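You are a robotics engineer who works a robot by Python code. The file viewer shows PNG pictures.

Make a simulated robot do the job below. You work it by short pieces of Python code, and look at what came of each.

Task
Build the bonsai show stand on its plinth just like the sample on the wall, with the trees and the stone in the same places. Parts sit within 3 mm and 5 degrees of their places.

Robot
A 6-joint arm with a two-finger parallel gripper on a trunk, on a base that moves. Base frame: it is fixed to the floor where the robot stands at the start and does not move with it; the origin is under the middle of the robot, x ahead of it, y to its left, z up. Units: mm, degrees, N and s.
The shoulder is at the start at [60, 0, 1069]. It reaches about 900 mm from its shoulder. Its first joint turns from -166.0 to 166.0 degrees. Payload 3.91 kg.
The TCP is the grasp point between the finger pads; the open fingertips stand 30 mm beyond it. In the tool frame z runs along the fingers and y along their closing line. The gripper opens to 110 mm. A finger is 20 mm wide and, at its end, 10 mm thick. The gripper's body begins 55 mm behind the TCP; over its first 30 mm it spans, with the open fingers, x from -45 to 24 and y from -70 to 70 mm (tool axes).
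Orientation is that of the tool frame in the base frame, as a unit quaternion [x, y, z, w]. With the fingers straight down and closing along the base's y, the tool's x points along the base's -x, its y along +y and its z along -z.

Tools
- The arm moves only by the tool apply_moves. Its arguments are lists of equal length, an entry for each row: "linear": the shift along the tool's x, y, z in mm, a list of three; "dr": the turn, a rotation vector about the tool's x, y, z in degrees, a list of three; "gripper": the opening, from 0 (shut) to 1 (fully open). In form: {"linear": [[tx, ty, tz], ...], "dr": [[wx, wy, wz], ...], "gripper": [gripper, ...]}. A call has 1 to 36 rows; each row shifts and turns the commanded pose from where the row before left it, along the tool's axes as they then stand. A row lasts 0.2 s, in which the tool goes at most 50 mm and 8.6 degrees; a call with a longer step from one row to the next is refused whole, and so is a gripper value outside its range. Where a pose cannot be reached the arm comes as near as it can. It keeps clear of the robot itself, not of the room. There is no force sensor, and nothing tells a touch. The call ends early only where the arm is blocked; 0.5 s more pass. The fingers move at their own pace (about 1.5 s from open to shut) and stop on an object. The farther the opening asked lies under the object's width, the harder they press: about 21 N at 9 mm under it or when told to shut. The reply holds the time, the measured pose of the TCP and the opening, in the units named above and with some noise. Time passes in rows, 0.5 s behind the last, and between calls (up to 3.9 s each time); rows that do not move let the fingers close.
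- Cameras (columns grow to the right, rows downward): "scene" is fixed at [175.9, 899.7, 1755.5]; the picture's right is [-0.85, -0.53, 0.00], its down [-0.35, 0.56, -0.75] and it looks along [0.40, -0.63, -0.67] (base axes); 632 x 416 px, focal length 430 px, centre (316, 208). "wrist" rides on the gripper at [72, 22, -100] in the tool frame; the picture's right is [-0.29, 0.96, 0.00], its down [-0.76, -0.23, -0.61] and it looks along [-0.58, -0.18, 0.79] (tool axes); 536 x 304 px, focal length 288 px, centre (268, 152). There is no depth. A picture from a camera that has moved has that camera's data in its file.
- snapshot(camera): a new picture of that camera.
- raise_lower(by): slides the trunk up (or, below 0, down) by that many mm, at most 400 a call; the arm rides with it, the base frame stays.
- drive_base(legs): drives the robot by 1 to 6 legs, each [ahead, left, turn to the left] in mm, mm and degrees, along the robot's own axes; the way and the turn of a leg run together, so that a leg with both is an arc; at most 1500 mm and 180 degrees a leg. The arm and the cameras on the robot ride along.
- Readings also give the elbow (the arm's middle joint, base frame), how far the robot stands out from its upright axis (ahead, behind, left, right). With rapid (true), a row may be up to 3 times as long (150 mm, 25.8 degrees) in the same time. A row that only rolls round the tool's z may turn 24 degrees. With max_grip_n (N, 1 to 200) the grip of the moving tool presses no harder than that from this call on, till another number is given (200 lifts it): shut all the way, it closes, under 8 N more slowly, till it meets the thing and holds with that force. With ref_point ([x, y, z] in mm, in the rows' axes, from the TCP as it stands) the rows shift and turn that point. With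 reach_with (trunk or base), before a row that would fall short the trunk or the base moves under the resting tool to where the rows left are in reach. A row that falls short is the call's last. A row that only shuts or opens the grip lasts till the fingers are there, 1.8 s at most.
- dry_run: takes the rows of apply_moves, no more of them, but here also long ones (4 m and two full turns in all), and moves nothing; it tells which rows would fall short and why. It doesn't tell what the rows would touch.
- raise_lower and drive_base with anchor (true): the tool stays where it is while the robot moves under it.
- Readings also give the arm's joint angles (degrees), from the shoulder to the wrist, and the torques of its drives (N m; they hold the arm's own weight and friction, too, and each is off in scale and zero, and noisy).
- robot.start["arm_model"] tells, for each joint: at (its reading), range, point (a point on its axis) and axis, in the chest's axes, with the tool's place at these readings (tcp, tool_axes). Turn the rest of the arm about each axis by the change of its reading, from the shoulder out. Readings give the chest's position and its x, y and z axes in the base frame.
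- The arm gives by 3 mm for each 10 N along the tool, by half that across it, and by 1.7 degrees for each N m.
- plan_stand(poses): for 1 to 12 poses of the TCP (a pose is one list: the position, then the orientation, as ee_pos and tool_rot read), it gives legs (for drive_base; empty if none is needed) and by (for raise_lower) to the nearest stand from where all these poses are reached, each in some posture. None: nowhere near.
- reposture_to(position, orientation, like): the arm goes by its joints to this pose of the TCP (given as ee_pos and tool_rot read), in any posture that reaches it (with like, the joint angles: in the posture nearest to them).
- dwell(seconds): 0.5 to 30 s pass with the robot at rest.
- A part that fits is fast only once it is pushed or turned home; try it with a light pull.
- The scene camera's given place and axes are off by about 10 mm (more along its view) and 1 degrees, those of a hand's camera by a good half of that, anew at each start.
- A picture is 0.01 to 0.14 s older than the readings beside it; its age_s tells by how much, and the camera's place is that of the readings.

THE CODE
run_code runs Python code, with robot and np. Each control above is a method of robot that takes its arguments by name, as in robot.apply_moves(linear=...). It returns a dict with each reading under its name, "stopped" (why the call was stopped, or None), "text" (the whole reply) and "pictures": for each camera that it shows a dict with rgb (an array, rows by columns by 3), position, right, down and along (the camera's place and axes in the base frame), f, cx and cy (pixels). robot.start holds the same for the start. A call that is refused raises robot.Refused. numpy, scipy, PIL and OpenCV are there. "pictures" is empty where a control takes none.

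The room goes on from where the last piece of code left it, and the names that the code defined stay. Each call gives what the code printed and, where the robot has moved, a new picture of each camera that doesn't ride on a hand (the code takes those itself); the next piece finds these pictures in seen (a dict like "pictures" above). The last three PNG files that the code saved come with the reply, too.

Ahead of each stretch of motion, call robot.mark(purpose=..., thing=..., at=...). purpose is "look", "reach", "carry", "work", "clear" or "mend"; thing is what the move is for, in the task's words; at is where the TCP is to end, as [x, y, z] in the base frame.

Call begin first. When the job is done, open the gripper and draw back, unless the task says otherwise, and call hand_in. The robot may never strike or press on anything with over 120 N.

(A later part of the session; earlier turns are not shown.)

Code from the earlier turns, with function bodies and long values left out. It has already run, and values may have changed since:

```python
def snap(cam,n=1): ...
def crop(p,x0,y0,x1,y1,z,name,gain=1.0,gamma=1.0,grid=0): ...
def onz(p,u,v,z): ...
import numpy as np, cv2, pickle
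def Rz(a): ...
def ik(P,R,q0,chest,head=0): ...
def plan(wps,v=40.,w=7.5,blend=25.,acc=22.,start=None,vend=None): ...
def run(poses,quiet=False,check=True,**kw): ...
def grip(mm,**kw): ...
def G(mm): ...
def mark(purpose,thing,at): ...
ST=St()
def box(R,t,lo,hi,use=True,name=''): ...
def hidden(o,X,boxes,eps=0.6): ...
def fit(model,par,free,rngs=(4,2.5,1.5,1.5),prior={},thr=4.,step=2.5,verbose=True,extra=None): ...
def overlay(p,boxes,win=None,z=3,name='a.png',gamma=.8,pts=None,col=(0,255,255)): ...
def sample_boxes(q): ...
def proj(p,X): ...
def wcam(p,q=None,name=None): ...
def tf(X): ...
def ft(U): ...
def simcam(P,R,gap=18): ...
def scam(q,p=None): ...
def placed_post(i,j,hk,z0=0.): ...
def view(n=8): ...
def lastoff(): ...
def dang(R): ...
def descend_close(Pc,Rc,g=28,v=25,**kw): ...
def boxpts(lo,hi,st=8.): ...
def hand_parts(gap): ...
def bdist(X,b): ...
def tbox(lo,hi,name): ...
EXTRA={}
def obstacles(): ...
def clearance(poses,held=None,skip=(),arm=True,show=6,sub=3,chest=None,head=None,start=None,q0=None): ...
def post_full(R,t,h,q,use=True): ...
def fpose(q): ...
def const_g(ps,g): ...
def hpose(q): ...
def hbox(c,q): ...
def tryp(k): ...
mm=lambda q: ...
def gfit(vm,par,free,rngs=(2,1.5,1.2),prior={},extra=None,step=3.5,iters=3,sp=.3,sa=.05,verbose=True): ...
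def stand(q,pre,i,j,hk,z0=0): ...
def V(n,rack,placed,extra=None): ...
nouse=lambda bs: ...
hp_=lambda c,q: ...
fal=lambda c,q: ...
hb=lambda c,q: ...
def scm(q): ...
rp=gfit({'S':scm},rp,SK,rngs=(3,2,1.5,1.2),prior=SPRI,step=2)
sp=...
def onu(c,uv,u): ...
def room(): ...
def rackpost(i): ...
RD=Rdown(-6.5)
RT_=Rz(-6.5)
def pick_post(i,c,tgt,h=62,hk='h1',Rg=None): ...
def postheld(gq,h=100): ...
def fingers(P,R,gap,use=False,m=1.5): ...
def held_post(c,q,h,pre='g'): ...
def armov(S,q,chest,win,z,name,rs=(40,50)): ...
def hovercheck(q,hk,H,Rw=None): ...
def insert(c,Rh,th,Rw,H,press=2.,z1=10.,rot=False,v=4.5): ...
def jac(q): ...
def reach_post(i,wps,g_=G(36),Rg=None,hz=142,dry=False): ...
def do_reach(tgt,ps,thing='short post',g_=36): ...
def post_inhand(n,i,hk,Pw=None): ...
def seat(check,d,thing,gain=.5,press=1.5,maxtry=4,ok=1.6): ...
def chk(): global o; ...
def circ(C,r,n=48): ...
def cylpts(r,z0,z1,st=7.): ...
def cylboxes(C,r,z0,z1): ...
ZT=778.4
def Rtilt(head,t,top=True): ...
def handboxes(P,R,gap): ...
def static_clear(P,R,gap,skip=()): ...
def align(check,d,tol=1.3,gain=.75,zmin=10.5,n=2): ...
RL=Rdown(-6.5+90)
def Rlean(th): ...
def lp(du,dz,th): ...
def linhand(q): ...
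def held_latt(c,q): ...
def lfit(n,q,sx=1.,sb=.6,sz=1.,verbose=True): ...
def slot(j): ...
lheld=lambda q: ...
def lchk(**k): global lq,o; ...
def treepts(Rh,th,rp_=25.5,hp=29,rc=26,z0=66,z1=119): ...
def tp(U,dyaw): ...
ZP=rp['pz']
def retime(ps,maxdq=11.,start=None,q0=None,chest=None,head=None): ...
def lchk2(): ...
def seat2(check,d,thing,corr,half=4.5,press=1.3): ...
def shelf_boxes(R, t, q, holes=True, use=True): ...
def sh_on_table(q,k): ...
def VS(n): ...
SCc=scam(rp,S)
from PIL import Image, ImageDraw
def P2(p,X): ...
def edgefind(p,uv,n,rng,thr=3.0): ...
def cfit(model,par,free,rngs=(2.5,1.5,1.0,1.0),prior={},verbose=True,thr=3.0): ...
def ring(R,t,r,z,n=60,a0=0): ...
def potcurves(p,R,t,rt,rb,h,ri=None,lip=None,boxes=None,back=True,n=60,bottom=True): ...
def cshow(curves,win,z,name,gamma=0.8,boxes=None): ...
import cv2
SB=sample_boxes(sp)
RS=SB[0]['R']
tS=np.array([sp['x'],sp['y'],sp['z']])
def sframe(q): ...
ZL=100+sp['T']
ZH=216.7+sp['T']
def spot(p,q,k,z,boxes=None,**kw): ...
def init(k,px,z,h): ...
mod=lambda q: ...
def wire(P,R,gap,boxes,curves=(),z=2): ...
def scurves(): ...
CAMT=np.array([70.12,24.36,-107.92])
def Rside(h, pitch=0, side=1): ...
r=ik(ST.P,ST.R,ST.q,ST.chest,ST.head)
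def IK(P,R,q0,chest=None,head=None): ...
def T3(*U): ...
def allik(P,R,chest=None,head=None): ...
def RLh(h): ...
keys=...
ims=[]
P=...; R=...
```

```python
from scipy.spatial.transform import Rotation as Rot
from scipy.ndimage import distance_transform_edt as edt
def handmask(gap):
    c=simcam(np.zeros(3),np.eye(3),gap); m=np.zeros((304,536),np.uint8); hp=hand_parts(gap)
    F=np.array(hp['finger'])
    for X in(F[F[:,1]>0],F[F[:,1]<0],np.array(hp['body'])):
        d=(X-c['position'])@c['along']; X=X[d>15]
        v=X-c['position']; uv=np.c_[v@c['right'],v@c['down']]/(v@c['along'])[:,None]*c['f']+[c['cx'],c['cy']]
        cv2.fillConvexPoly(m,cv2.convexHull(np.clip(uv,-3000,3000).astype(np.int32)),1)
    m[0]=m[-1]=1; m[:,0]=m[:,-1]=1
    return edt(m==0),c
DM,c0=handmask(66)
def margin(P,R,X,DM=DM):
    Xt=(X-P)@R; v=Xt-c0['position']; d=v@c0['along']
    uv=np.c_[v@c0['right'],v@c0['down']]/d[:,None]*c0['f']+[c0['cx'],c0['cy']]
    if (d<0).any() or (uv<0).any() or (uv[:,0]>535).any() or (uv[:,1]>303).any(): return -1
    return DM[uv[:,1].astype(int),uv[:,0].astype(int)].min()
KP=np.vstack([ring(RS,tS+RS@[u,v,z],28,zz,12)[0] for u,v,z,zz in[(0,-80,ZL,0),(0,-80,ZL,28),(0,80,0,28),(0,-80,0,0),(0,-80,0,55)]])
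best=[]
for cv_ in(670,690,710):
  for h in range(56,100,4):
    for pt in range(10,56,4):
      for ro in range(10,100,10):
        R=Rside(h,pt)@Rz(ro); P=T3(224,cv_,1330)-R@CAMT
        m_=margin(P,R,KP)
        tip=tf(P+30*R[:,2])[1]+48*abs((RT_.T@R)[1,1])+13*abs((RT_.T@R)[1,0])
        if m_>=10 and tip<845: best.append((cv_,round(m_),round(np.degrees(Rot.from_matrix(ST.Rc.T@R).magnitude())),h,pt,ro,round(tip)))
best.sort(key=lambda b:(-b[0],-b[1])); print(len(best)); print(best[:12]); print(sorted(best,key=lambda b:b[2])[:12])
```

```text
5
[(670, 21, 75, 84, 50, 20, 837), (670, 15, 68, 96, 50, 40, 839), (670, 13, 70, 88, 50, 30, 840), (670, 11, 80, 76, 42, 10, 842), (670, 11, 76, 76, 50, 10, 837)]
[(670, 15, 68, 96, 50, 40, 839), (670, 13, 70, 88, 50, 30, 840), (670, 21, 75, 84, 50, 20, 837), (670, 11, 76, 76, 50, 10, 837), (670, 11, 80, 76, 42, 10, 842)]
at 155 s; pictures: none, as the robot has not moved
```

```python
best=[]
for cv_ in(660,675,690):
  for h in range(60,112,4):
    for pt in range(30,72,3):
      for ro in range(-10,100,10):
        R=Rside(h,pt)@Rz(ro); P=T3(224,cv_,1330)-R@CAMT
        m_=margin(P,R,KP)
        tip=tf(P+30*R[:,2])[1]+48*abs((RT_.T@R)[1,1])+13*abs((RT_.T@R)[1,0])
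        if m_>=10 and tip<845: best.append((cv_,round(m_),round(np.degrees(Rot.from_matrix(ST.Rc.T@R).magnitude())),h,pt,ro,round(tip)))
best.sort(key=lambda b:(-b[0],-b[1])); print(len(best)); print(best[:12]); print(sorted(best,key=lambda b:b[2])[:12])
b=best[0]
RK1=Rside(b[3],b[4])@Rz(b[5]); PK1=T3(224,b[0],1330)-RK1@CAMT
print(tf(PK1),allik(PK1,RK1),[(round(a),b,c) for a,b,c in static_clear(PK1,RK1,66)[:4]])
Image.fromarray(wire(PK1,RK1,66,SB,scurves())).save('a.png')
```

```text
36
[(675, 17, 90, 68, 42, -10, 841), (675, 14, 74, 84, 51, 20, 842), (675, 14, 68, 96, 51, 40, 844), (675, 14, 66, 104, 51, 50, 843), (675, 13, 84, 72, 45, 0, 842), (675, 12, 93, 68, 36, -10, 845), (675, 12, 91, 68, 39, -10, 843), (675, 12, 85, 72, 42, 0, 844), (675, 12, 76, 76, 51, 10, 841), (675, 12, 76, 84, 48, 20, 844), (675, 12, 69, 88, 51, 30, 844), (660, 19, 90, 68, 42, -10, 826)]
[(660, 10, 60, 76, 36, 50, 831), (675, 14, 66, 104, 51, 50, 843), (660, 15, 66, 104, 51, 50, 828), (675, 14, 68, 96, 51, 40, 844), (660, 14, 68, 96, 51, 40, 829), (660, 10, 68, 104, 48, 50, 830), (675, 12, 69, 88, 51, 30, 844), (660, 12, 69, 88, 51, 30, 829), (660, 12, 69, 96, 48, 40, 831), (660, 13, 71, 88, 48, 30, 831), (660, 13, 72, 92, 51, 30, 827), (675, 14, 74, 84, 51, 20, 842)]
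[ 189.25  784.2  1266.57] [[-22, 28, 0, 57, -146, -59, 32], [-22, 28, 0, 57, 34, 59, -148]] [(23, 'finger', 'sample'), (70, 'cam', 'wall'), (73, 'body', 'sample'), (80, 'finger', 'wallshelf')]
at 155 s; pictures: a.png
```

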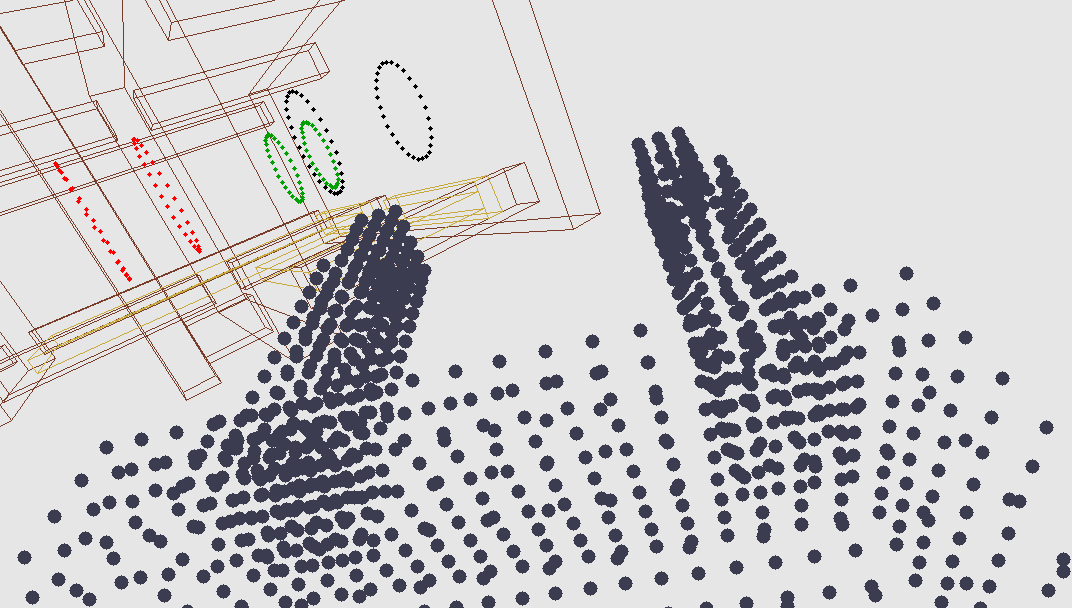

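```python
RK1=Rside(84,51)@Rz(20); PK1=T3(224,672,1330)-RK1@CAMT
print(tf(PK1),allik(PK1,RK1))
Image.fromarray(wire(PK1,RK1,66,SB,scurves())).save('a.png')
def slerp(Ra,Rb,t): return Ra@Rot.from_rotvec(t*Rot.from_matrix(Ra.T@Rb).as_rotvec()).as_matrix()
P0=ST.Pc.copy()
wps=[(P0+[0,0,70],ST.Rc,G(32),30),(T3(180,770,1080),slerp(ST.Rc,RK1,0.2),G(32)),(PK1,RK1,G(32))]
ps=const_g(plan(wps,start=(ST.Pc,ST.Rc,G(32))),G(32))
print(len(ps)); r=clearance(ps,show=6,start=(ST.Pc,ST.Rc,G(32))); print(np.round(clearance.q[-1]) if hasattr(clearance,'q') else '')
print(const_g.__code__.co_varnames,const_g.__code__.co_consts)
```

```text
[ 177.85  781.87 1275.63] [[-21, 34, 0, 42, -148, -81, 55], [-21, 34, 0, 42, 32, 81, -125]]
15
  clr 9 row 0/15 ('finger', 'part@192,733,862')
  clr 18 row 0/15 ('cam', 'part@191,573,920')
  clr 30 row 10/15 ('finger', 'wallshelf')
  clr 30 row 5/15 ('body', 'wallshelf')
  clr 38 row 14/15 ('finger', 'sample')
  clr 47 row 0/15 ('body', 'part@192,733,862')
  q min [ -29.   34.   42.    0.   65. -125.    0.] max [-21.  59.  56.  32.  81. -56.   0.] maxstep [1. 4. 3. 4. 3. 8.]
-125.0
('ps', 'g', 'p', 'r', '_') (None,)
at 155 s; pictures: a.png
```

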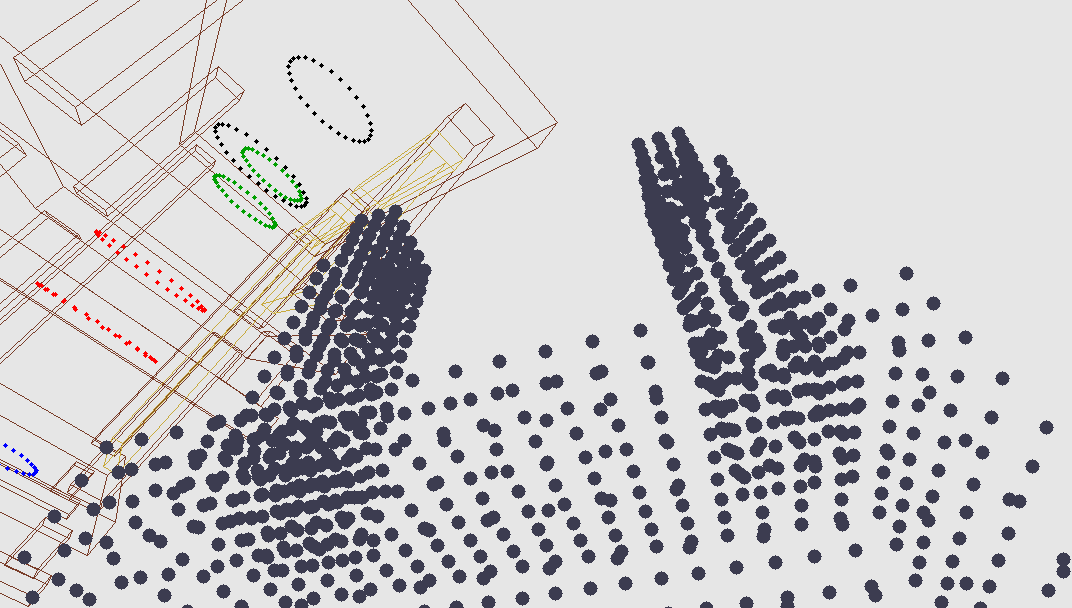

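```python
mark('clear','small lattice screen',P0+[0,0,70])
grip(32)
mark('look','sample (places of the stone and the trees)',PK1)
run(ps)
L1=view(16); cL1=wcam(L1); print(L1,tf(ST.P),ST.gap)
crop(cL1,0,0,536,304,2.4,'a.png',gamma=0.75)
overlay(cL1,SB,(0,0,300,260),4,'b.png',gamma=0.7)
```

```text
t 156.1 P [634.1 163.6 895. ] meas-cmd [-1.04  0.5  -0.29] [-0.21  0.07  0.11] gap 32.0 q [-27.8  60.    0.   56.4   0.   64.1 -55.7] stopped None
t 159.6 P [ 622.1  203.1 1274.6] meas-cmd [-1.17  1.05 -1.03] [-0.2  -0.23  0.15] gap 32.0 q [ -21.2   34.     0.    42.8   31.9   80.4 -125.3] stopped None
w60 [ 176.58  782.78 1274.6 ] 32.0
at 160 s; pictures: scene, a.png, b.png
```

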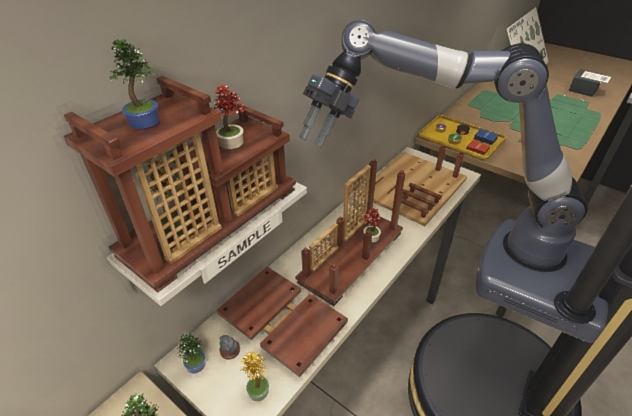

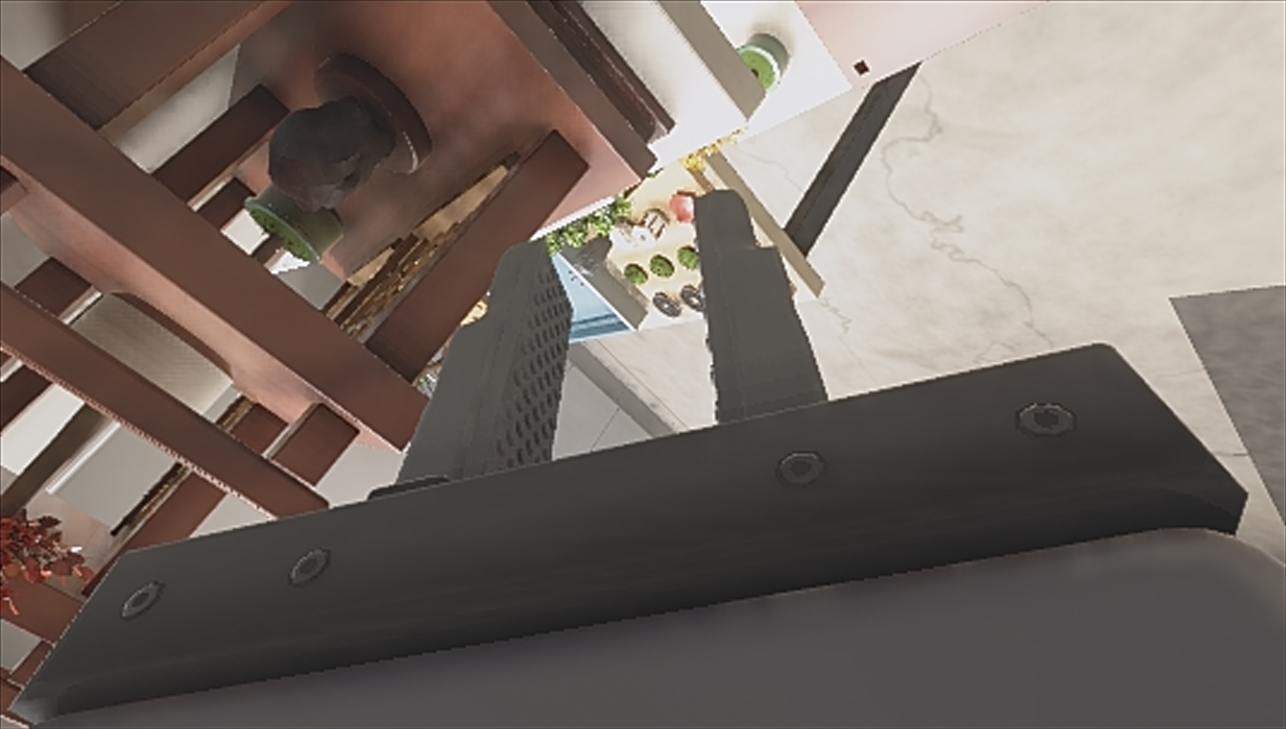

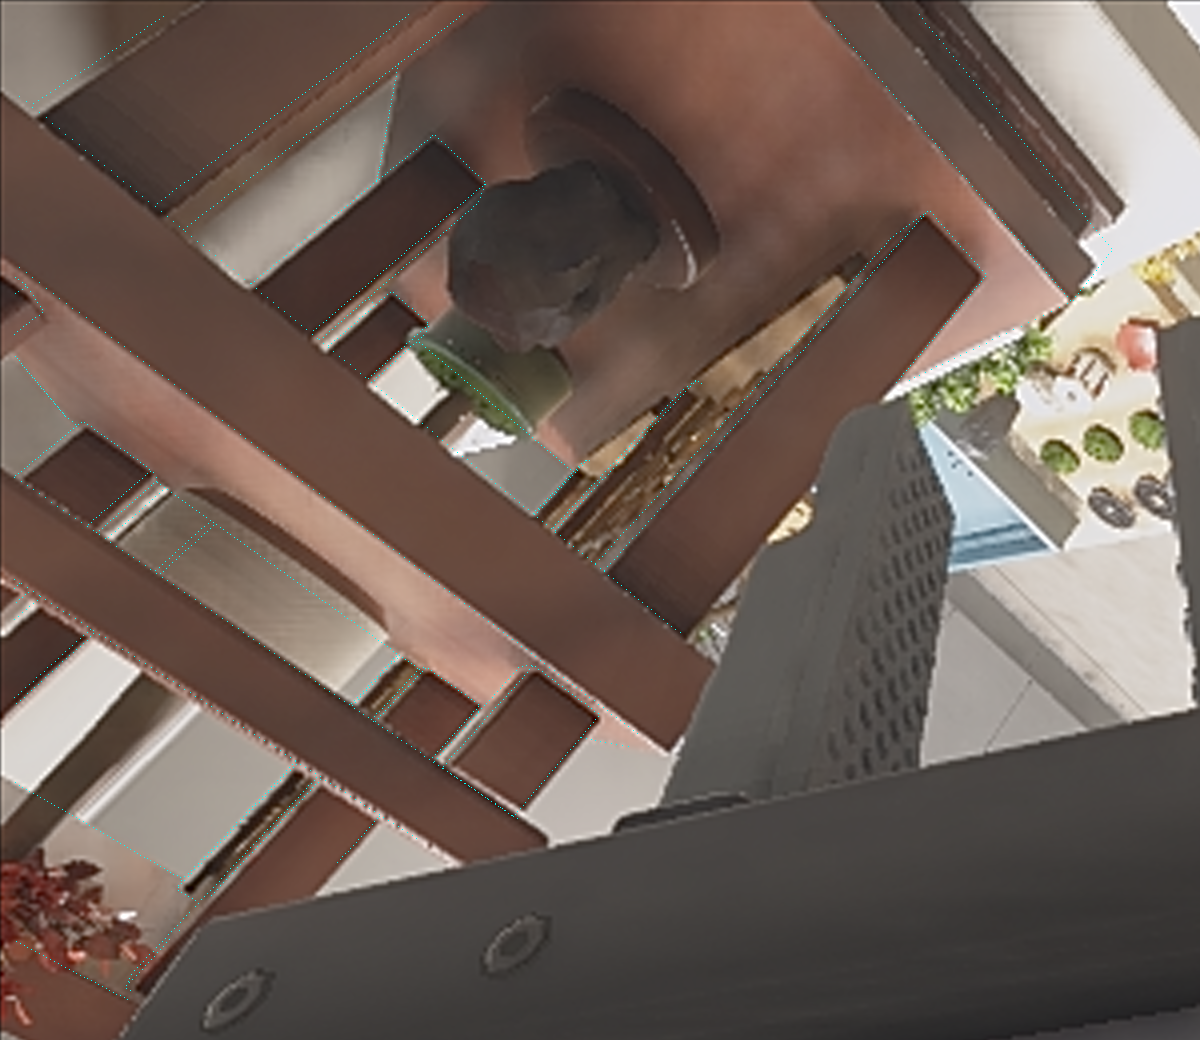

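```python
def rectify(p,target,f=900,W=900,H=900,up=(0,0,1),gamma=0.7,gain=1.0):
    o=p['position']; a=target-o; a/=np.linalg.norm(a); r=np.cross(a,up); r/=np.linalg.norm(r); d=np.cross(a,r)
    xs,ys=np.meshgrid(np.arange(W),np.arange(H))
    X=o+200*(a+((xs-W/2)/f)[...,None]*r+((ys-H/2)/f)[...,None]*d)
    uv=P2(p,X.reshape(-1,3)).reshape(H,W,2).astype(np.float32)
    im=cv2.remap(p['rgb'].astype(np.float32),uv[...,0],uv[...,1],cv2.INTER_CUBIC)
    im=(np.clip(im*gain/255,0,1)**gamma*255).astype(np.uint8)
    return dict(rgb=im,position=o,right=r,down=d,along=a,f=f,cx=W/2,cy=H/2)
def dots(pc,curves,col=(0,255,255)):
    im=pc['rgb'].copy()
    for c in curves:
        X=c[1][c[3]] if isinstance(c,tuple) else c
        if len(X):
            for u in P2(pc,X): cv2.circle(im,(int(round(u[0])),int(round(u[1]))),1,col,-1)
    return im
s1=dict(sp)
s1=fit(lambda q:[(cL1,sample_boxes(q))],s1,['x','y','z','yaw','rx','ry'],rngs=(3,2,1.5,1.2),prior={k:(sp[k],s) for k,s in dict(x=3,y=3,z=3,yaw=1,rx=.6,ry=.6).items()})
if isinstance(s1,tuple): s1=s1[0]
print({k:round(float(s1[k]-sp[k]),2) for k in('x','y','z','yaw','rx','ry')})
s2=fit(lambda q:[(cL1,sample_boxes(q))],dict(s1),['x','y','z','yaw','rx','ry','T','a','pl','pw','sl','sw'],rngs=(1.5,1.2),prior={k:(sp[k],s) for k,s in dict(x=3,y=3,z=3,yaw=1,rx=.6,ry=.6).items()})
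R1,t1=sframe(s1)
pc=rectify(cL1,t1+R1@[0,-80,65],f=1500,W=1000,H=1100,gamma=0.6)
Image.fromarray(pc['rgb']).save('a.png')
overlay(cL1,sample_boxes(s1),(0,0,300,260),4,'b.png',gamma=0.7)
```

```text
n [1095] med [0.3]
x=715.89(0.05)  y=460.04(0.10)  z=1190.20(0.05)  yaw=-6.70(0.01)  rx=0.15(0.02)  ry=-0.18(0.02)
{'x': 0.03, 'y': 2.22, 'z': -0.08, 'yaw': 0.07, 'rx': 0.0, 'ry': -0.46}
n [1107] med [0.2]
x=715.72(0.05)  y=459.79(0.11)  z=1190.54(0.07)  yaw=-6.71(0.01)  rx=0.18(0.02)  ry=-0.08(0.02)  T=16.61(0.08)  a=8.73(0.02)  pl=186.40(0.19)  pw=69.34(0.10)  sl=97.27(0.39)  sw=64.58(0.43)
at 160 s; pictures: a.png, b.png
```

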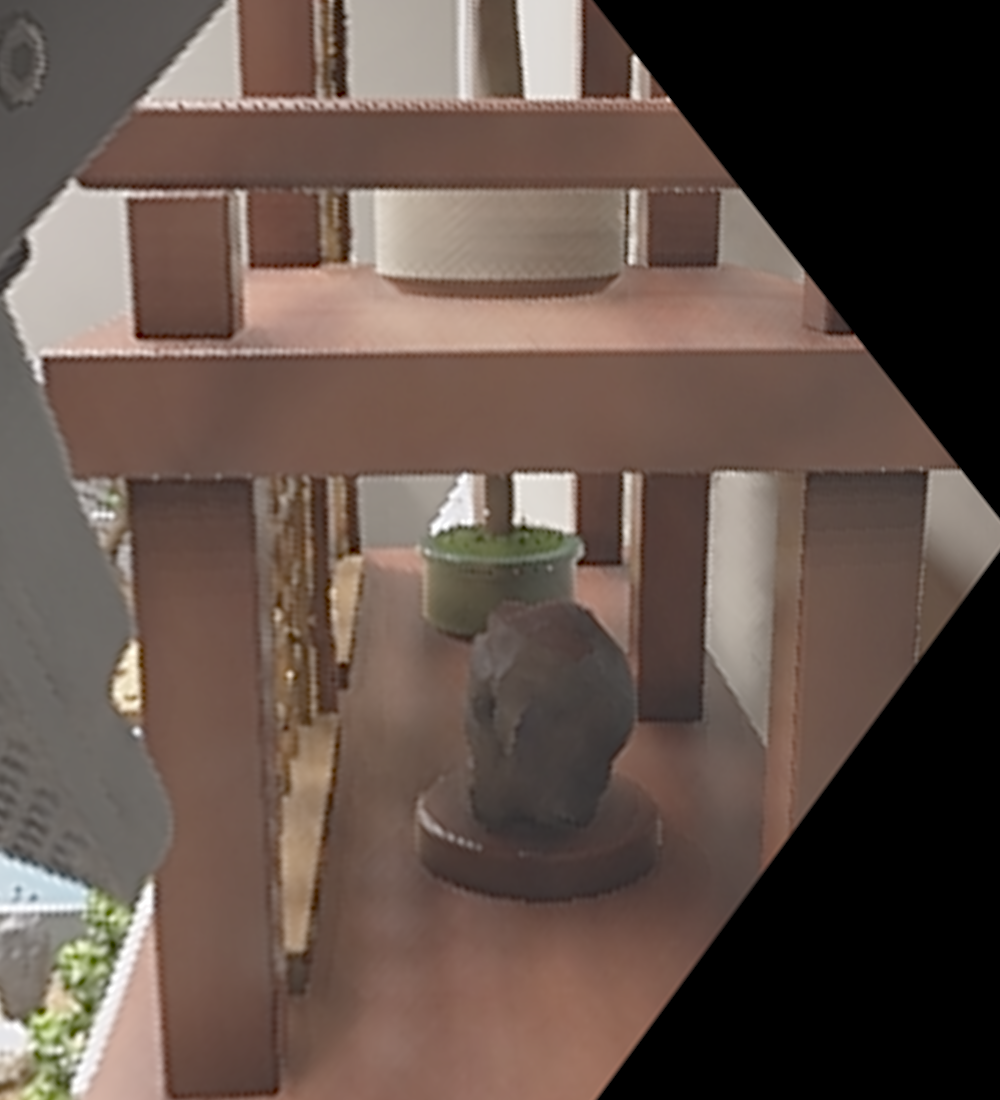

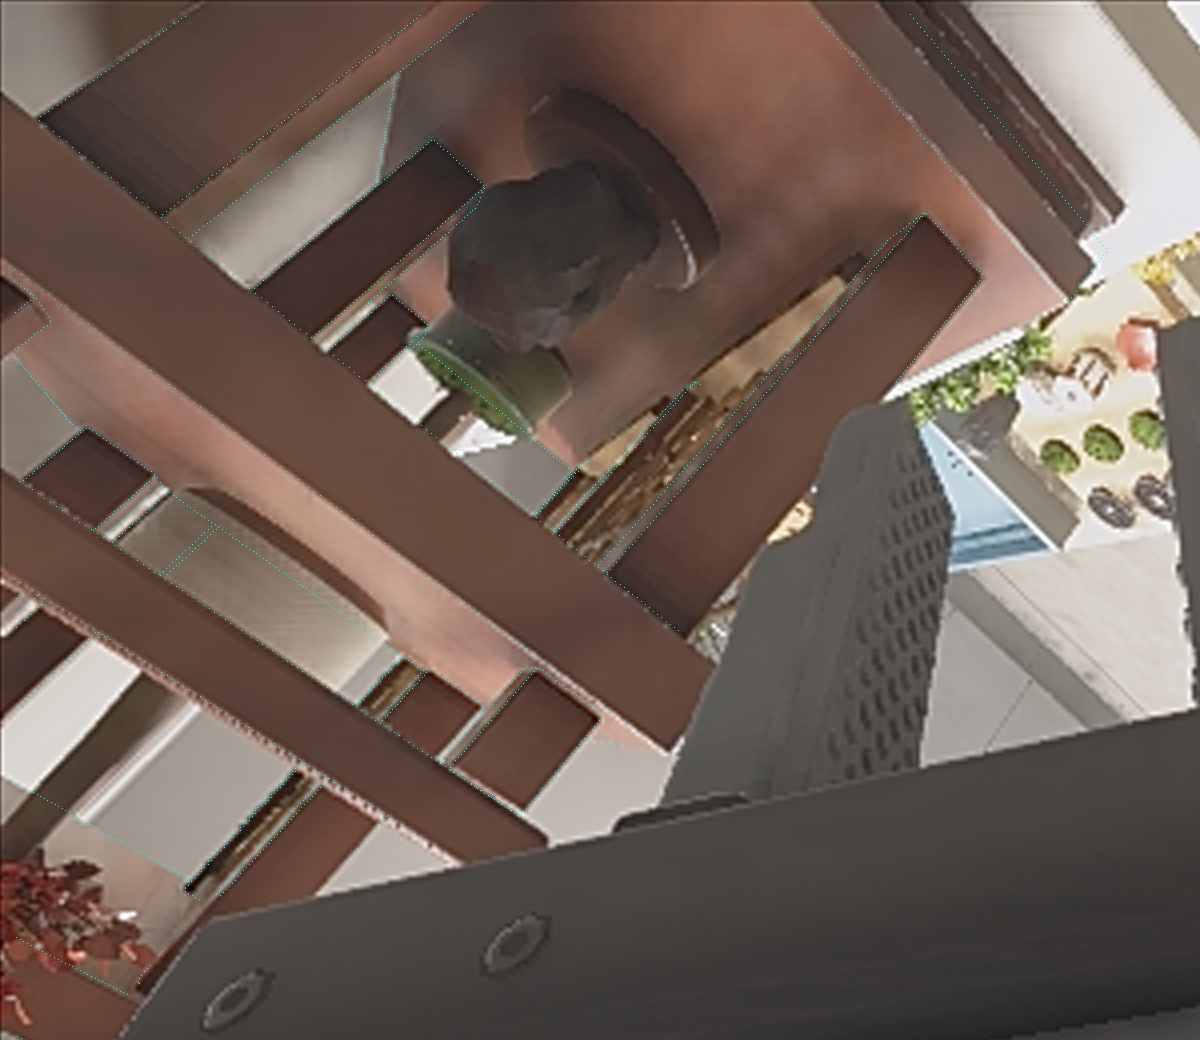

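```python
def silh(p,R,t,r0,z0,r1,z1,n=8):
    o=p['position']; v=R.T@(o-t); az=np.arctan2(v[1],v[0]); D=np.hypot(v[0],v[1]); X=[];T=[]
    k=(r1-r0)/(z1-z0); rc=r0+k*(v[2]-z0)
    for s in(-1,1):
        a=az+s*np.arccos(np.clip(rc/D,-1,1)); d=np.array([np.cos(a),np.sin(a),0])
        for z in np.linspace(z0,z1,n): X.append(d*(r0+k*(z-z0))+[0,0,z]); T.append(d*k+[0,0,1])
    return np.array(X)@R.T+t,np.array(T)@R.T
def front(p,X,D,m=0.2):
    e=p['position']-X; e/=np.linalg.norm(e,axis=1,keepdims=True); return (D*e).sum(1)>m
def potm(p,R,t,q,boxes=None,foot=True,n=60,skip=None):
    o=p['position']; v=R.T@(o-t); above=v[2]>q['ph']+5; out=[]
    X,T,D=ring(R,t,q['prt'],q['ph']-0.7,n); out.append((X,T,np.full(n,above)&~front(p,X,D,0.3)))
    X,T,D=ring(R,t,q['pri'],q['ph']+q['pm'],n); out.append((X,T,np.full(n,above)&front(p,X,D,-0.2)))
    X,T,D=ring(R,t,q['prb'],q['phf'],n); out.append((X,T,front(p,X,D,0.25)))
    X,T,D=ring(R,t,q['prf'],0,n); out.append((X,T,front(p,X,D,0.5)&foot))
    X,T=silh(p,R,t,q['prb'],q['phf']+2,q['prw'],q['ph']-9); out.append((X,T,np.ones(len(X),bool)))
    X=np.vstack([a[0] for a in out]);T=np.vstack([a[1] for a in out]);vis=np.concatenate([a[2] for a in out])
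    if boxes: vis=vis&~hidden(o,X,boxes)
    if skip is not None: vis=vis&~skip(X)
    return p,X,T,vis
def basem(p,R,t,q,boxes=None,n=60,back=False):
    out=[]
    X,T,D=ring(R,t,q['sr'],0,n); out.append((X,T,front(p,X,D,0.15)))
    X,T,D=ring(R,t,q['sr']-0.5,q['sh']-0.5,n); out.append((X,T,front(p,X,D,-0.5)&~front(p,X,D,0.0) if not back else ~front(p,X,D,0.0)))
    X,T=silh(p,R,t,q['sr'],1.5,q['sr'],q['sh']-1.5,4); out.append((X,T,np.ones(len(X),bool)))
    X=np.vstack([a[0] for a in out]);T=np.vstack([a[1] for a in out]);vis=np.concatenate([a[2] for a in out])
    if boxes: vis=vis&~hidden(p['position'],X,boxes)
    return p,X,T,vis
SB1=sample_boxes(s2); R1,t1=sframe(s2)
pc=rectify(cL1,t1+R1@[0,-80,65],f=1500,W=1000,H=1100,gamma=0.6)
pc0=rectify(cL1,sframe(s1)[1]+sframe(s1)[0]@[0,-80,65],f=1500,W=1000,H=1100,gamma=0.6)
def sON(px,z): return R1.T@(onz(pc0,px[0],px[1],t1[2]+z)-t1)
print('stone front',sON((540,898),0),'yellow rim',sON((502,547),28))
pq=dict(prt=26.7,pri=20.3,ph=27.5,pm=0,prb=24.2,phf=2.5,prf=22.5,prw=24.8,sr=26,sh=10,su=7,sv=-80,yu=8,yv=80,ru=-1,rv=-80,bu=0,bv=79)
ZL1=100+s2['T']
stoneb=[box(R1,t1,[-8,-95,0],[26,-65,56],use=False)]
def mod(q):
    return [potm(SCc,RS,tS+RS@[q['bu'],q['bv'],ZH],q,SB,foot=False),potm(SCc,RS,tS+RS@[q['ru'],q['rv'],ZL],q,SB,foot=False),
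            potm(cL1,R1,t1+R1@[q['ru'],q['rv'],ZL1],q,SB1),potm(cL1,R1,t1+R1@[q['yu'],q['yv'],0],q,SB1+stoneb,foot=False),basem(cL1,R1,t1+R1@[q['su'],q['sv'],0],q,SB1)]
y0=sON((502,547),27.5); s0=sON((540,898),0); pq.update(yu=y0[0],yv=y0[1],su=s0[0]+2,sv=s0[1]+26)
fr=['bu','bv','ru','rv','yu','yv','su','sv','sr','sh','prt','pri','ph','pm','prb','phf','prf','prw']
pq=cfit(mod,pq,fr,rngs=(2,1.5,1,1),prior=dict(pm=(0,1),prf=(22.5,1.5),phf=(2.5,1),sh=(10,2)),thr=2)
m_=mod(pq)
Image.fromarray(dots(pc,m_[2:])).save('a.png'); _=cshow(m_[:2],(115,85,255,160),9,'b.png')
```

```text
stone front [   6.5  -106.12    0.32] yellow rim [ 8.45 69.27 27.78]
n 397 med 0.16 bu 0.05±0.19  bv 79.81±0.12  ru 0.45±0.05  rv -80.08±0.13  yu 8.32±0.10  yv 71.93±0.43  su 7.87±0.08  sv -80.87±0.22  sr 26.14±0.11  sh 8.87±0.27  prt 25.93±0.12  pri 20.10±0.11  ph 28.58±0.13  pm -1.06±0.14  prb 24.38±0.08  phf 4.28±0.05  prf 16.85±0.51  prw 24.41±0.10
at 160 s; pictures: a.png, b.png
```

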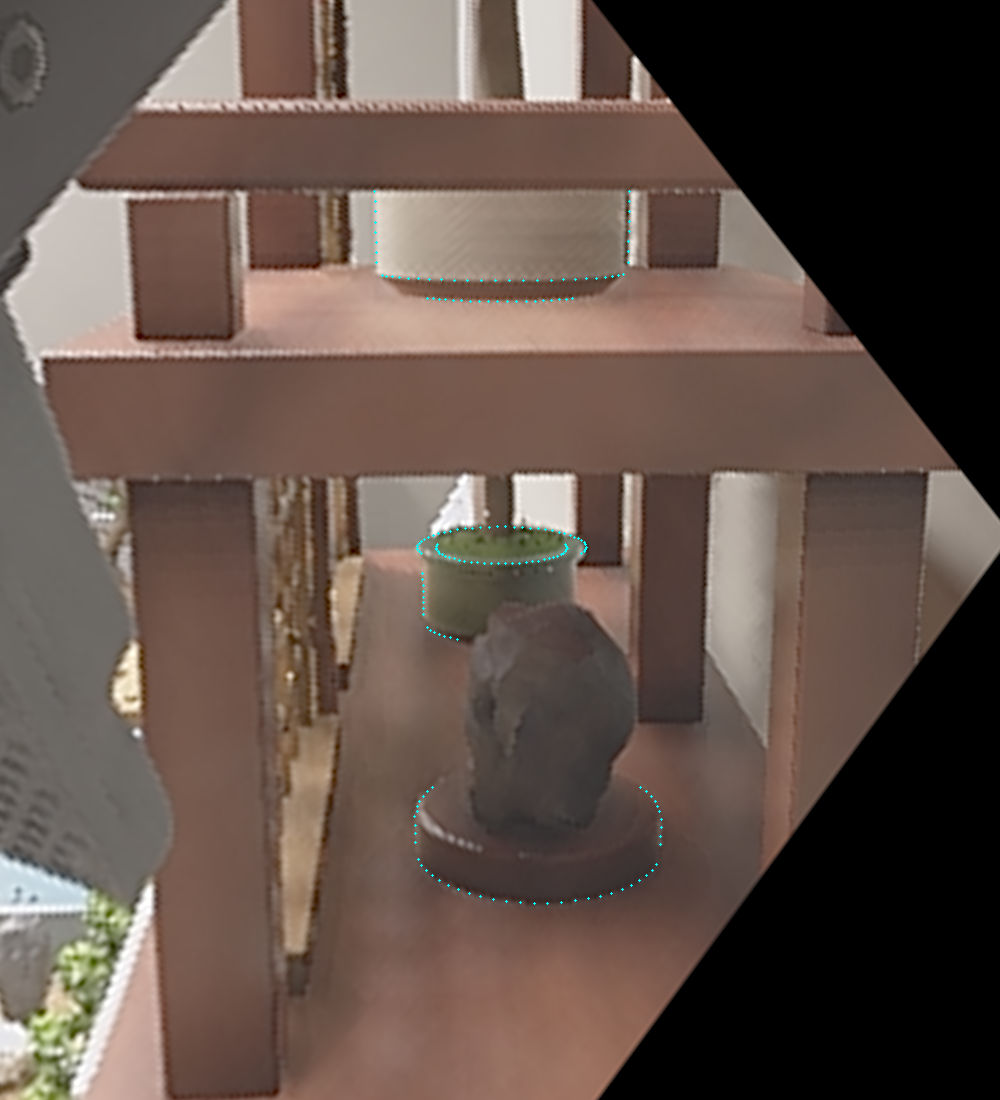

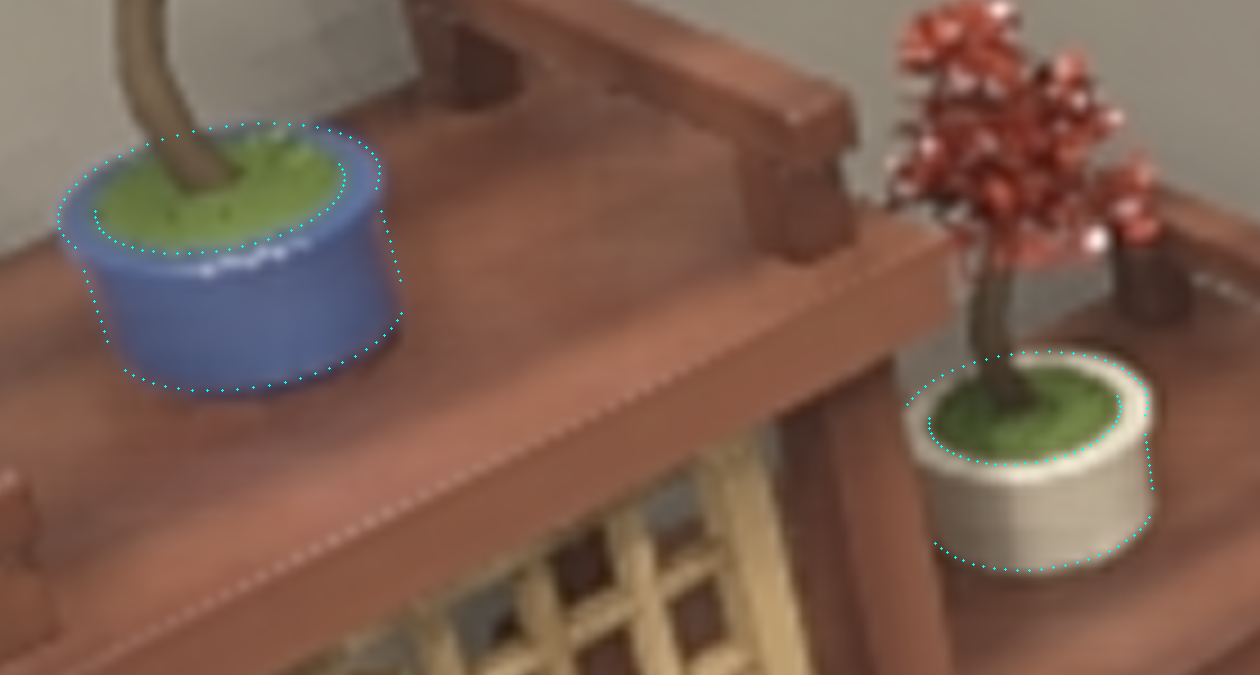

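```python
print('far post foot (48,151.3)',sON((600,564),0),' mid post foot (48,-8.7)',sON((670,720),0),'plinth far edge',sON((390,549),0))
SS=snap('scene',40); SSc=scam(rp,SS)
ims=[]
pcs=rectify(SSc,tS+RS@[8,80,20],f=4200,W=520,H=620,gamma=0.55)
ims.append(pcs['rgb'])
for v in(72,80):
    c=potm(SSc,RS,tS+RS@[8,v,0],pq,foot=False,n=120); c2=ring(RS,tS+RS@[8,v,0],pq['prt'],pq['ph'],120)[0]
    ims.append(dots(pcs,[c,c2]))
Image.fromarray(np.hstack(ims)).save('a.png')
pcy=rectify(cL1,t1+R1@[8,80,20],f=5200,W=520,H=520,gamma=0.55)
ims=[pcy['rgb']]
for v in(72,80):
    c=potm(cL1,R1,t1+R1@[8.3,v,0],pq,foot=True,n=120); ims.append(dots(pcy,[c]))
Image.fromarray(np.hstack(ims)).save('b.png')
```

```text
far post foot (48,151.3) [ 49.03 154.03  -0.54]  mid post foot (48,-8.7) [48.35 -8.46 -0.04] plinth far edge [-28.39 180.86  -0.52]
at 160 s; pictures: a.png, b.png
```

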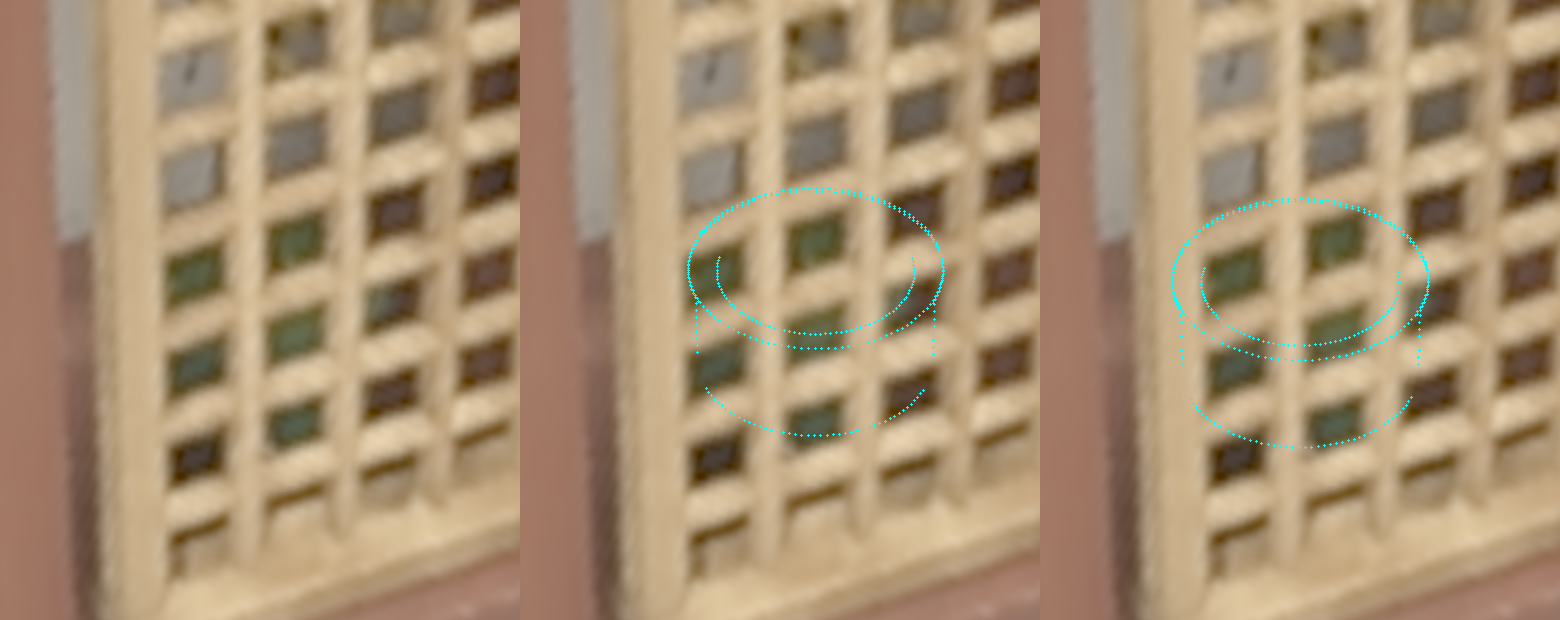

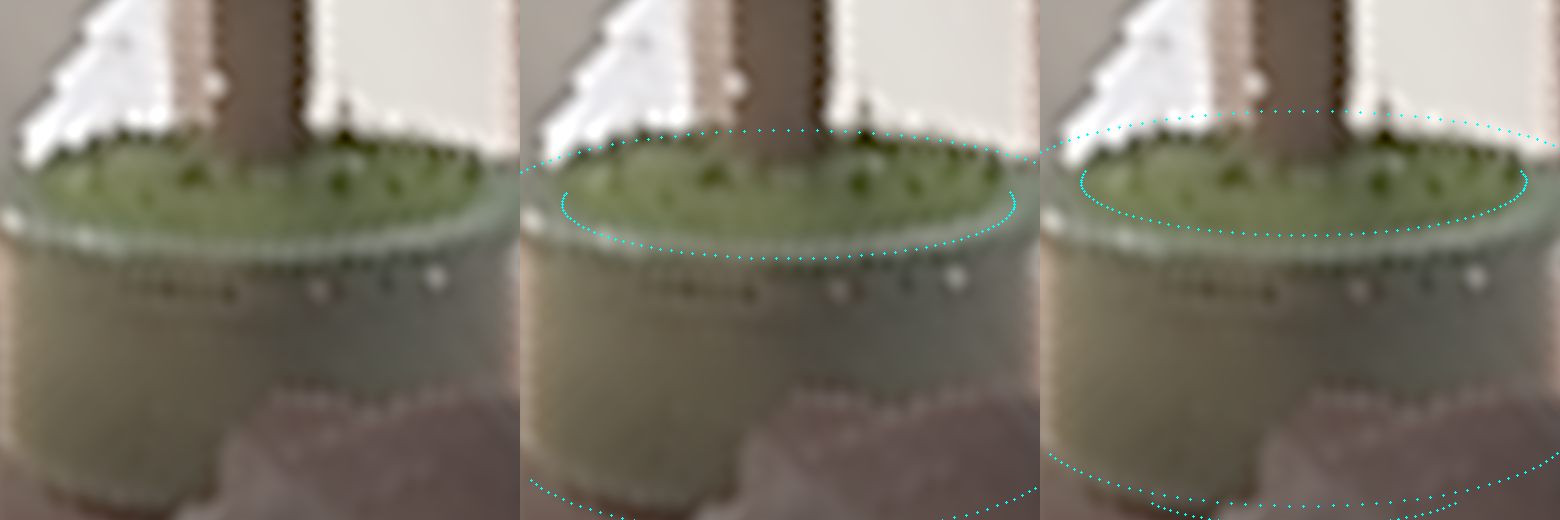

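```python
I3=RT_
tq=dict(pq); 
def px2t(x,y,z): return tf(onz(SSc,x,y,z))
x,y=proj(SCc,ft(np.array((160,1120,820.)))); X0,Y0=int(x)-70,int(y)-55
a=px2t(X0+527/8,Y0+392/8,ZT+9); b=px2t(X0+240/8,Y0+478/8,ZT+28); c=px2t(X0+748/8,Y0+696/8,ZT+28); print(a,b,c)
tq.update(Su=a[0],Sv=a[1],Bu=b[0],Bv=b[1],Yu=c[0],Yv=c[1])
def mod(q):
    return [basem(SSc,I3,T3(q['Su'],q['Sv'],ZT),q),potm(SSc,I3,T3(q['Bu'],q['Bv'],ZT),q,foot=False),potm(SSc,I3,T3(q['Yu'],q['Yv'],ZT),q,foot=False)]
tq=cfit(mod,tq,['Su','Sv','Bu','Bv','Yu','Yv'],rngs=(1.5,1,1))
_=cshow(mod(tq),(X0,Y0+20,X0+120,Y0+110),10,'a.png')
print(EXTRA['redpot'] if not callable(EXTRA['redpot']) else 'fn', type(EXTRA['shelves']))
print([ (b['name'],np.round(tf(b['c'])),np.round(b['h'])) for b in room()])
```

```text
[ 201.28 1104.04  787.4 ] [ 237.69 1183.67  806.4 ] [  69.52 1137.52  806.4 ]
n 280 med 0.17 Su 205.93±0.20  Sv 1102.71±0.16  Bu 241.95±0.14  Bv 1182.08±0.11  Yu 72.13±0.14  Yv 1136.16±0.11
[{'R': array([[1., 0., 0.],
       [0., 1., 0.],
       [0., 0., 1.]]), 'c': array([549.15,  -0.8 , 823.59]), 'h': array([25.  ,  6.75, 14.5 ]), 'use': False, 'name': ''}, {'R': array([[ 0.87, -0.5 ,  0.  ],
       [ 0.5 ,  0.87,  0.  ],
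       [ 0.  ,  0.  ,  1.  ]]), 'c': array([549.15,  -0.8 , 823.59]), 'h': array([25.  ,  6.75, 14.5 ]), 'use': False, 'name': ''}, {'R': array([[ 0.5 , -0.87,  0.  ],
       [ 0.87,  0.5 ,  0.  ],
       [ 0.  ,  0.  ,  1.  ]]), 'c': array([549.15,  -0.8 , 823.59]), 'h': array([25.  ,  6.75, 14.5 ]), 'use': False, 'name': ''}, {'R': array([[ 0., -1.,  0.],
       [ 1.,  0.,  0.],
       [ 0.,  0.,  1.]]), 'c': array([549.15,  -0.8 , 823.59]), 'h': array([25.  ,  6.75, 14.5 ]), 'use': False, 'name': ''}, {'R': array([[-0.5 , -0.87,  0.  ],
       [ 0.87, -0.5 ,  0.  ],
       [ 0.  ,  0.  ,  1.  ]]), 'c': array([549.15,  -0.8 , 823.59]), 'h': array([25.  ,  6.75, 14.5 ]), 'use': False, 'name': ''}, {'R': array([[-0.87, -0.5 ,  0.  ],
       [ 0.5 , -0.87,  0.  ],
       [ 0.  ,  0.  ,  1.  ]]), 'c': array([549.15,  -0.8 , 823.59]), 'h': array([25.  ,  6.75, 14.5 ]), 'use': False, 'name': ''}] <class 'list'>
[('wall', array([ 360.,  500., 1250.]), array([  40., 2000., 1250.])), ('table', array([160., 622., 766.]), array([160., 622.,  14.])), ('desk', array([  10., -474.,  796.]), array([310., 426.,  30.])), ('wallshelf', array([ 238., 1043., 1152.]), array([ 82., 204.,  10.])), ('label', array([ 158., 1037., 1139.]), array([  2., 113.,  23.])), ('sample', array([ 245., 1046., 1308.]), array([ 75., 186., 148.])), ('sampletree', array([ 245., 1125., 1482.]), array([45., 45., 62.])), ('bracket', array([ 260.,  874., 1132.]), array([60., 12., 12.])), ('bracket', array([ 295.,  874., 1084.]), array([25., 12., 59.])), ('bracket', array([ 260., 1214., 1132.]), array([60., 12., 12.])), ('bracket', array([ 295., 1214., 1084.]), array([25., 12., 59.])), ('sidetable', array([ 160., 1490.,  825.]), array([160., 210., 125.]))]
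at 160 s; pictures: a.png
```

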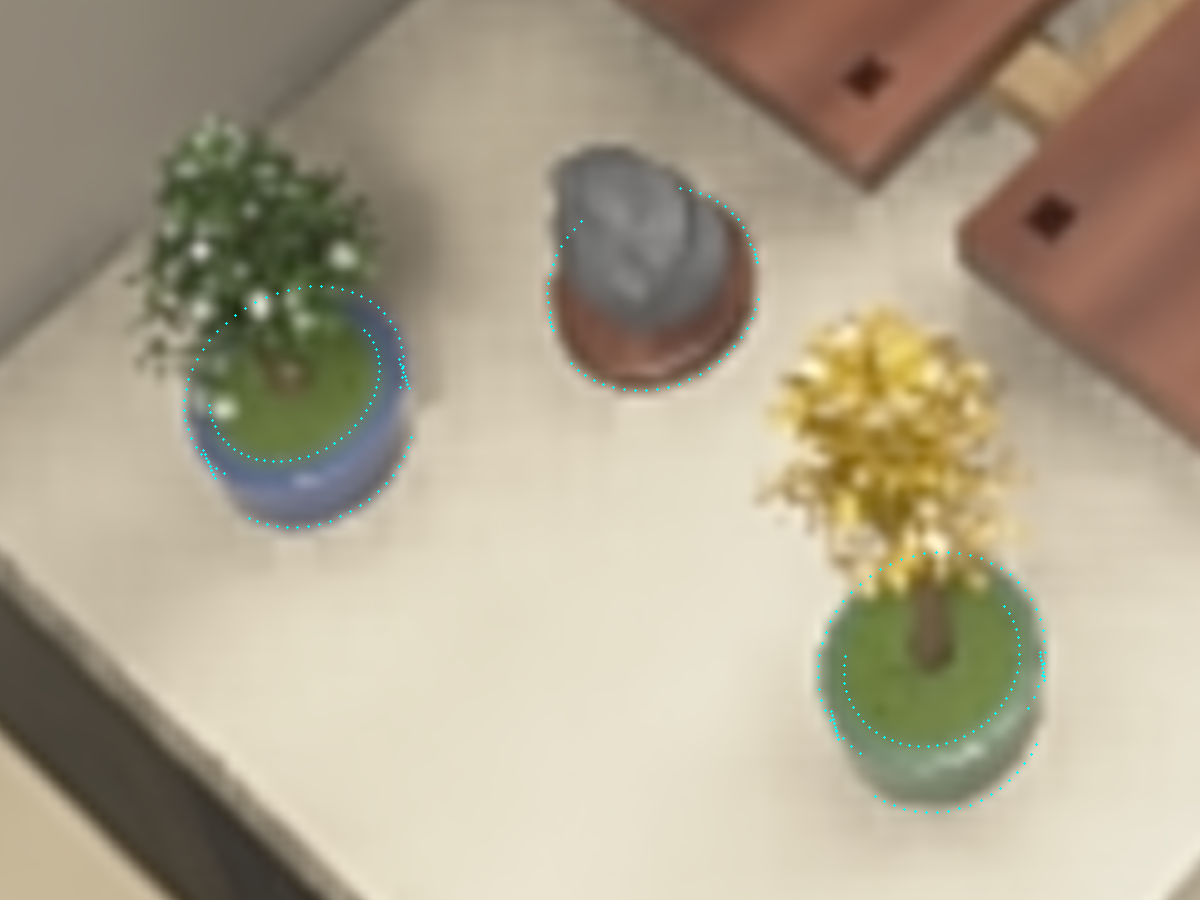

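```python
def zaxis(p,px,C):   # height on the vertical through C nearest to a pixel's ray
    o=p['position']; d=onz(p,px[0],px[1],0.)-o; d/=np.linalg.norm(d)
    A=np.c_[d,[0,0,-1.]]; s=np.linalg.lstsq(A,C-o,rcond=None)[0]; return s[1]
print('sample blue top',zaxis(SCc,(50+275/4,20+80/4),tS+RS@[0,80,ZH]),'red',zaxis(SCc,(50+690/4,20+263/4),tS+RS@[0,-80,ZL]))
STONE=T3(tq['Su'],tq['Sv'],ZT); BLUE=T3(tq['Bu'],tq['Bv'],ZT); YEL=T3(tq['Yu'],tq['Yv'],ZT)
print('yellow top',zaxis(SSc,(X0+885/10,Y0+20+335/10),YEL),'blue top',zaxis(SSc,(X0+215/10,Y0+20+135/10),BLUE),'stone',zaxis(SSc,(X0+605/10,Y0+20+175/10),STONE))
EXTRA['bluepot']=cylboxes(BLUE,26.5,0,29); EXTRA['bluecrown']=cylboxes(BLUE,38,62,140)
EXTRA['yelpot']=cylboxes(YEL,26.5,0,29); EXTRA['yelcrown']=cylboxes(YEL,36,62,140)
print([np.round(tf(b['c'])) for b in EXTRA['bluecrown'][:1]])
def stonegrip(C,h,t=28,zt=10,hh=35):
    R=Rtilt(h,t,False); return C+[0,0,hh]-zt*R[:,2],R
TST=T3(rp['pu']-8,rp['pv']+80,ZP)
keys={'stone':lambda:stonegrip(STONE,50),'stoneplace':lambda:stonegrip(TST,20),
 'Bpick':lambda:(T3(20,959,806),Rside(0,0)),'Bplace':lambda:(T3(87,733,917),Rside(0,0)),'Apick':lambda:(T3(180,959,830),Rside(0,8)),
 'Aplace':lambda:(T3(87,573,1034),Rside(0,0)),'Aplace-15':lambda:(T3(87,573,1034),Rside(-15,0)),'post3':lambda:(T3(135,94,870),RD),'tallbay':lambda:(T3(116,573,844),Rtilt(-5,43))}
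for ch in[(60,-20,1068.5),(66,20,1068.5),(70,45,1068.5)]:
    print('chest',ch)
    for k,f in keys.items():
        P,R=f(); print('  ',k,[s for s in allik(P,R,ch,0) if s[5]>0])
for h in(35,50,65):
    P,R=stonegrip(STONE,h); print(h,[(round(a),b,c) for a,b,c in static_clear(P,R,60)[:5]])
for h in(-10,0,10,20,35,50):
    P,R=stonegrip(TST,h); print('place',h,[(round(a),b,c) for a,b,c in static_clear(P,R,56)[:4]])
```

```text
sample blue top 127.7832383738043 red 119.54778344663795
yellow top 165.22141646202866 blue top 132.26986307539235 stone 57.03246941357343
[array([ 242., 1182.,  101.])]
chest (60, -20, 1068.5)
   stone [[-43, 87, 0, 17, 0, 48, 0]]
   stoneplace [[-23, 47, 0, 103, -59, 5, 67]]
   Bpick [[-70, 86, 0, 71, -103, 84, 67]]
   Bplace [[-45, 64, 0, 115, -128, 89, 89]]
   Apick [[-52, 82, 0, 62, -111, 66, 56]]
   Aplace [[-14, 39, 0, 138, -159, 87, 89]]
   Aplace-15 [[-27, 39, 0, 133, -132, 85, 84]]
   post3 [[50, 64, 0, 54, 0, 62, -43]]
   tallbay [[-10, 49, 0, 121, -153, 34, -7]]
chest (66, 20, 1068.5)
   stone [[-41, 80, 0, 34, 2, 39, -3]]
   stoneplace [[-18, 46, 0, 106, -88, 2, 92]]
   Bpick [[-69, 84, 0, 79, -104, 86, 74]]
   Bplace [[-40, 65, 0, 120, -133, 93, 94]]
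   Apick [[-50, 80, 0, 70, -116, 67, 63]]
   Aplace []
   Aplace-15 [[-17, 39, 0, 137, -141, 86, 87]]
   post3 [[53, 68, 0, 45, 0, 67, -46]]
   tallbay [[-2, 49, 0, 122, -164, 35, -4]]
chest (70, 45, 1068.5)
   stone [[-40, 76, 0, 42, 3, 34, -6]]
   stoneplace [[-14, 45, 0, 108, -162, 1, 163]]
   Bpick [[-68, 83, 0, 84, -105, 87, 78]]
   Bplace [[-36, 66, 0, 123, -137, 96, 96]]
   Apick [[-49, 78, 0, 75, -119, 68, 67]]
   Aplace []
   Aplace-15 [[-10, 39, 0, 138, -148, 87, 88]]
   post3 [[54, 71, 0, 38, 0, 71, -48]]
   tallbay []
35 [(-6, 'finger', 'shelves'), (12, 'finger', 'table'), (38, 'body', 'shelves'), (49, 'cam', 'shelves'), (73, 'wrist', 'label')]
50 [(-2, 'finger', 'shelves'), (12, 'finger', 'table'), (38, 'body', 'shelves'), (49, 'cam', 'shelves'), (70, 'wrist', 'label')]
65 [(4, 'finger', 'shelves'), (12, 'finger', 'table'), (38, 'body', 'shelves'), (49, 'cam', 'shelves'), (69, 'finger', 'wall')]
place -10 [(8, 'body', 'part@96,813,858'), (13, 'body', 'part@96,813,910'), (13, 'finger', 'part@143,653,802'), (21, 'finger', 'part@96,813,858')]
place 0 [(13, 'finger', 'part@143,653,802'), (18, 'body', 'part@95,653,858'), (18, 'body', 'part@96,813,858'), (21, 'body', 'part@95,653,910')]
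place 10 [(8, 'body', 'part@95,653,858'), (13, 'body', 'part@95,653,910'), (13, 'finger', 'part@143,653,802'), (21, 'finger', 'part@95,653,858')]
place 20 [(1, 'body', 'part@95,653,858'), (3, 'body', 'part@95,653,910'), (13, 'finger', 'part@143,653,802'), (17, 'finger', 'part@95,653,858')]
place 35 [(5, 'body', 'part@95,653,858'), (7, 'body', 'part@95,653,910'), (13, 'finger', 'part@143,653,802'), (14, 'finger', 'part@192,733,862')]
place 50 [(10, 'finger', 'part@192,733,862'), (12, 'body', 'part@95,653,858'), (13, 'finger', 'part@143,653,802'), (14, 'finger', 'part@192,733,813')]
at 160 s; pictures: none, as the robot has not moved
```

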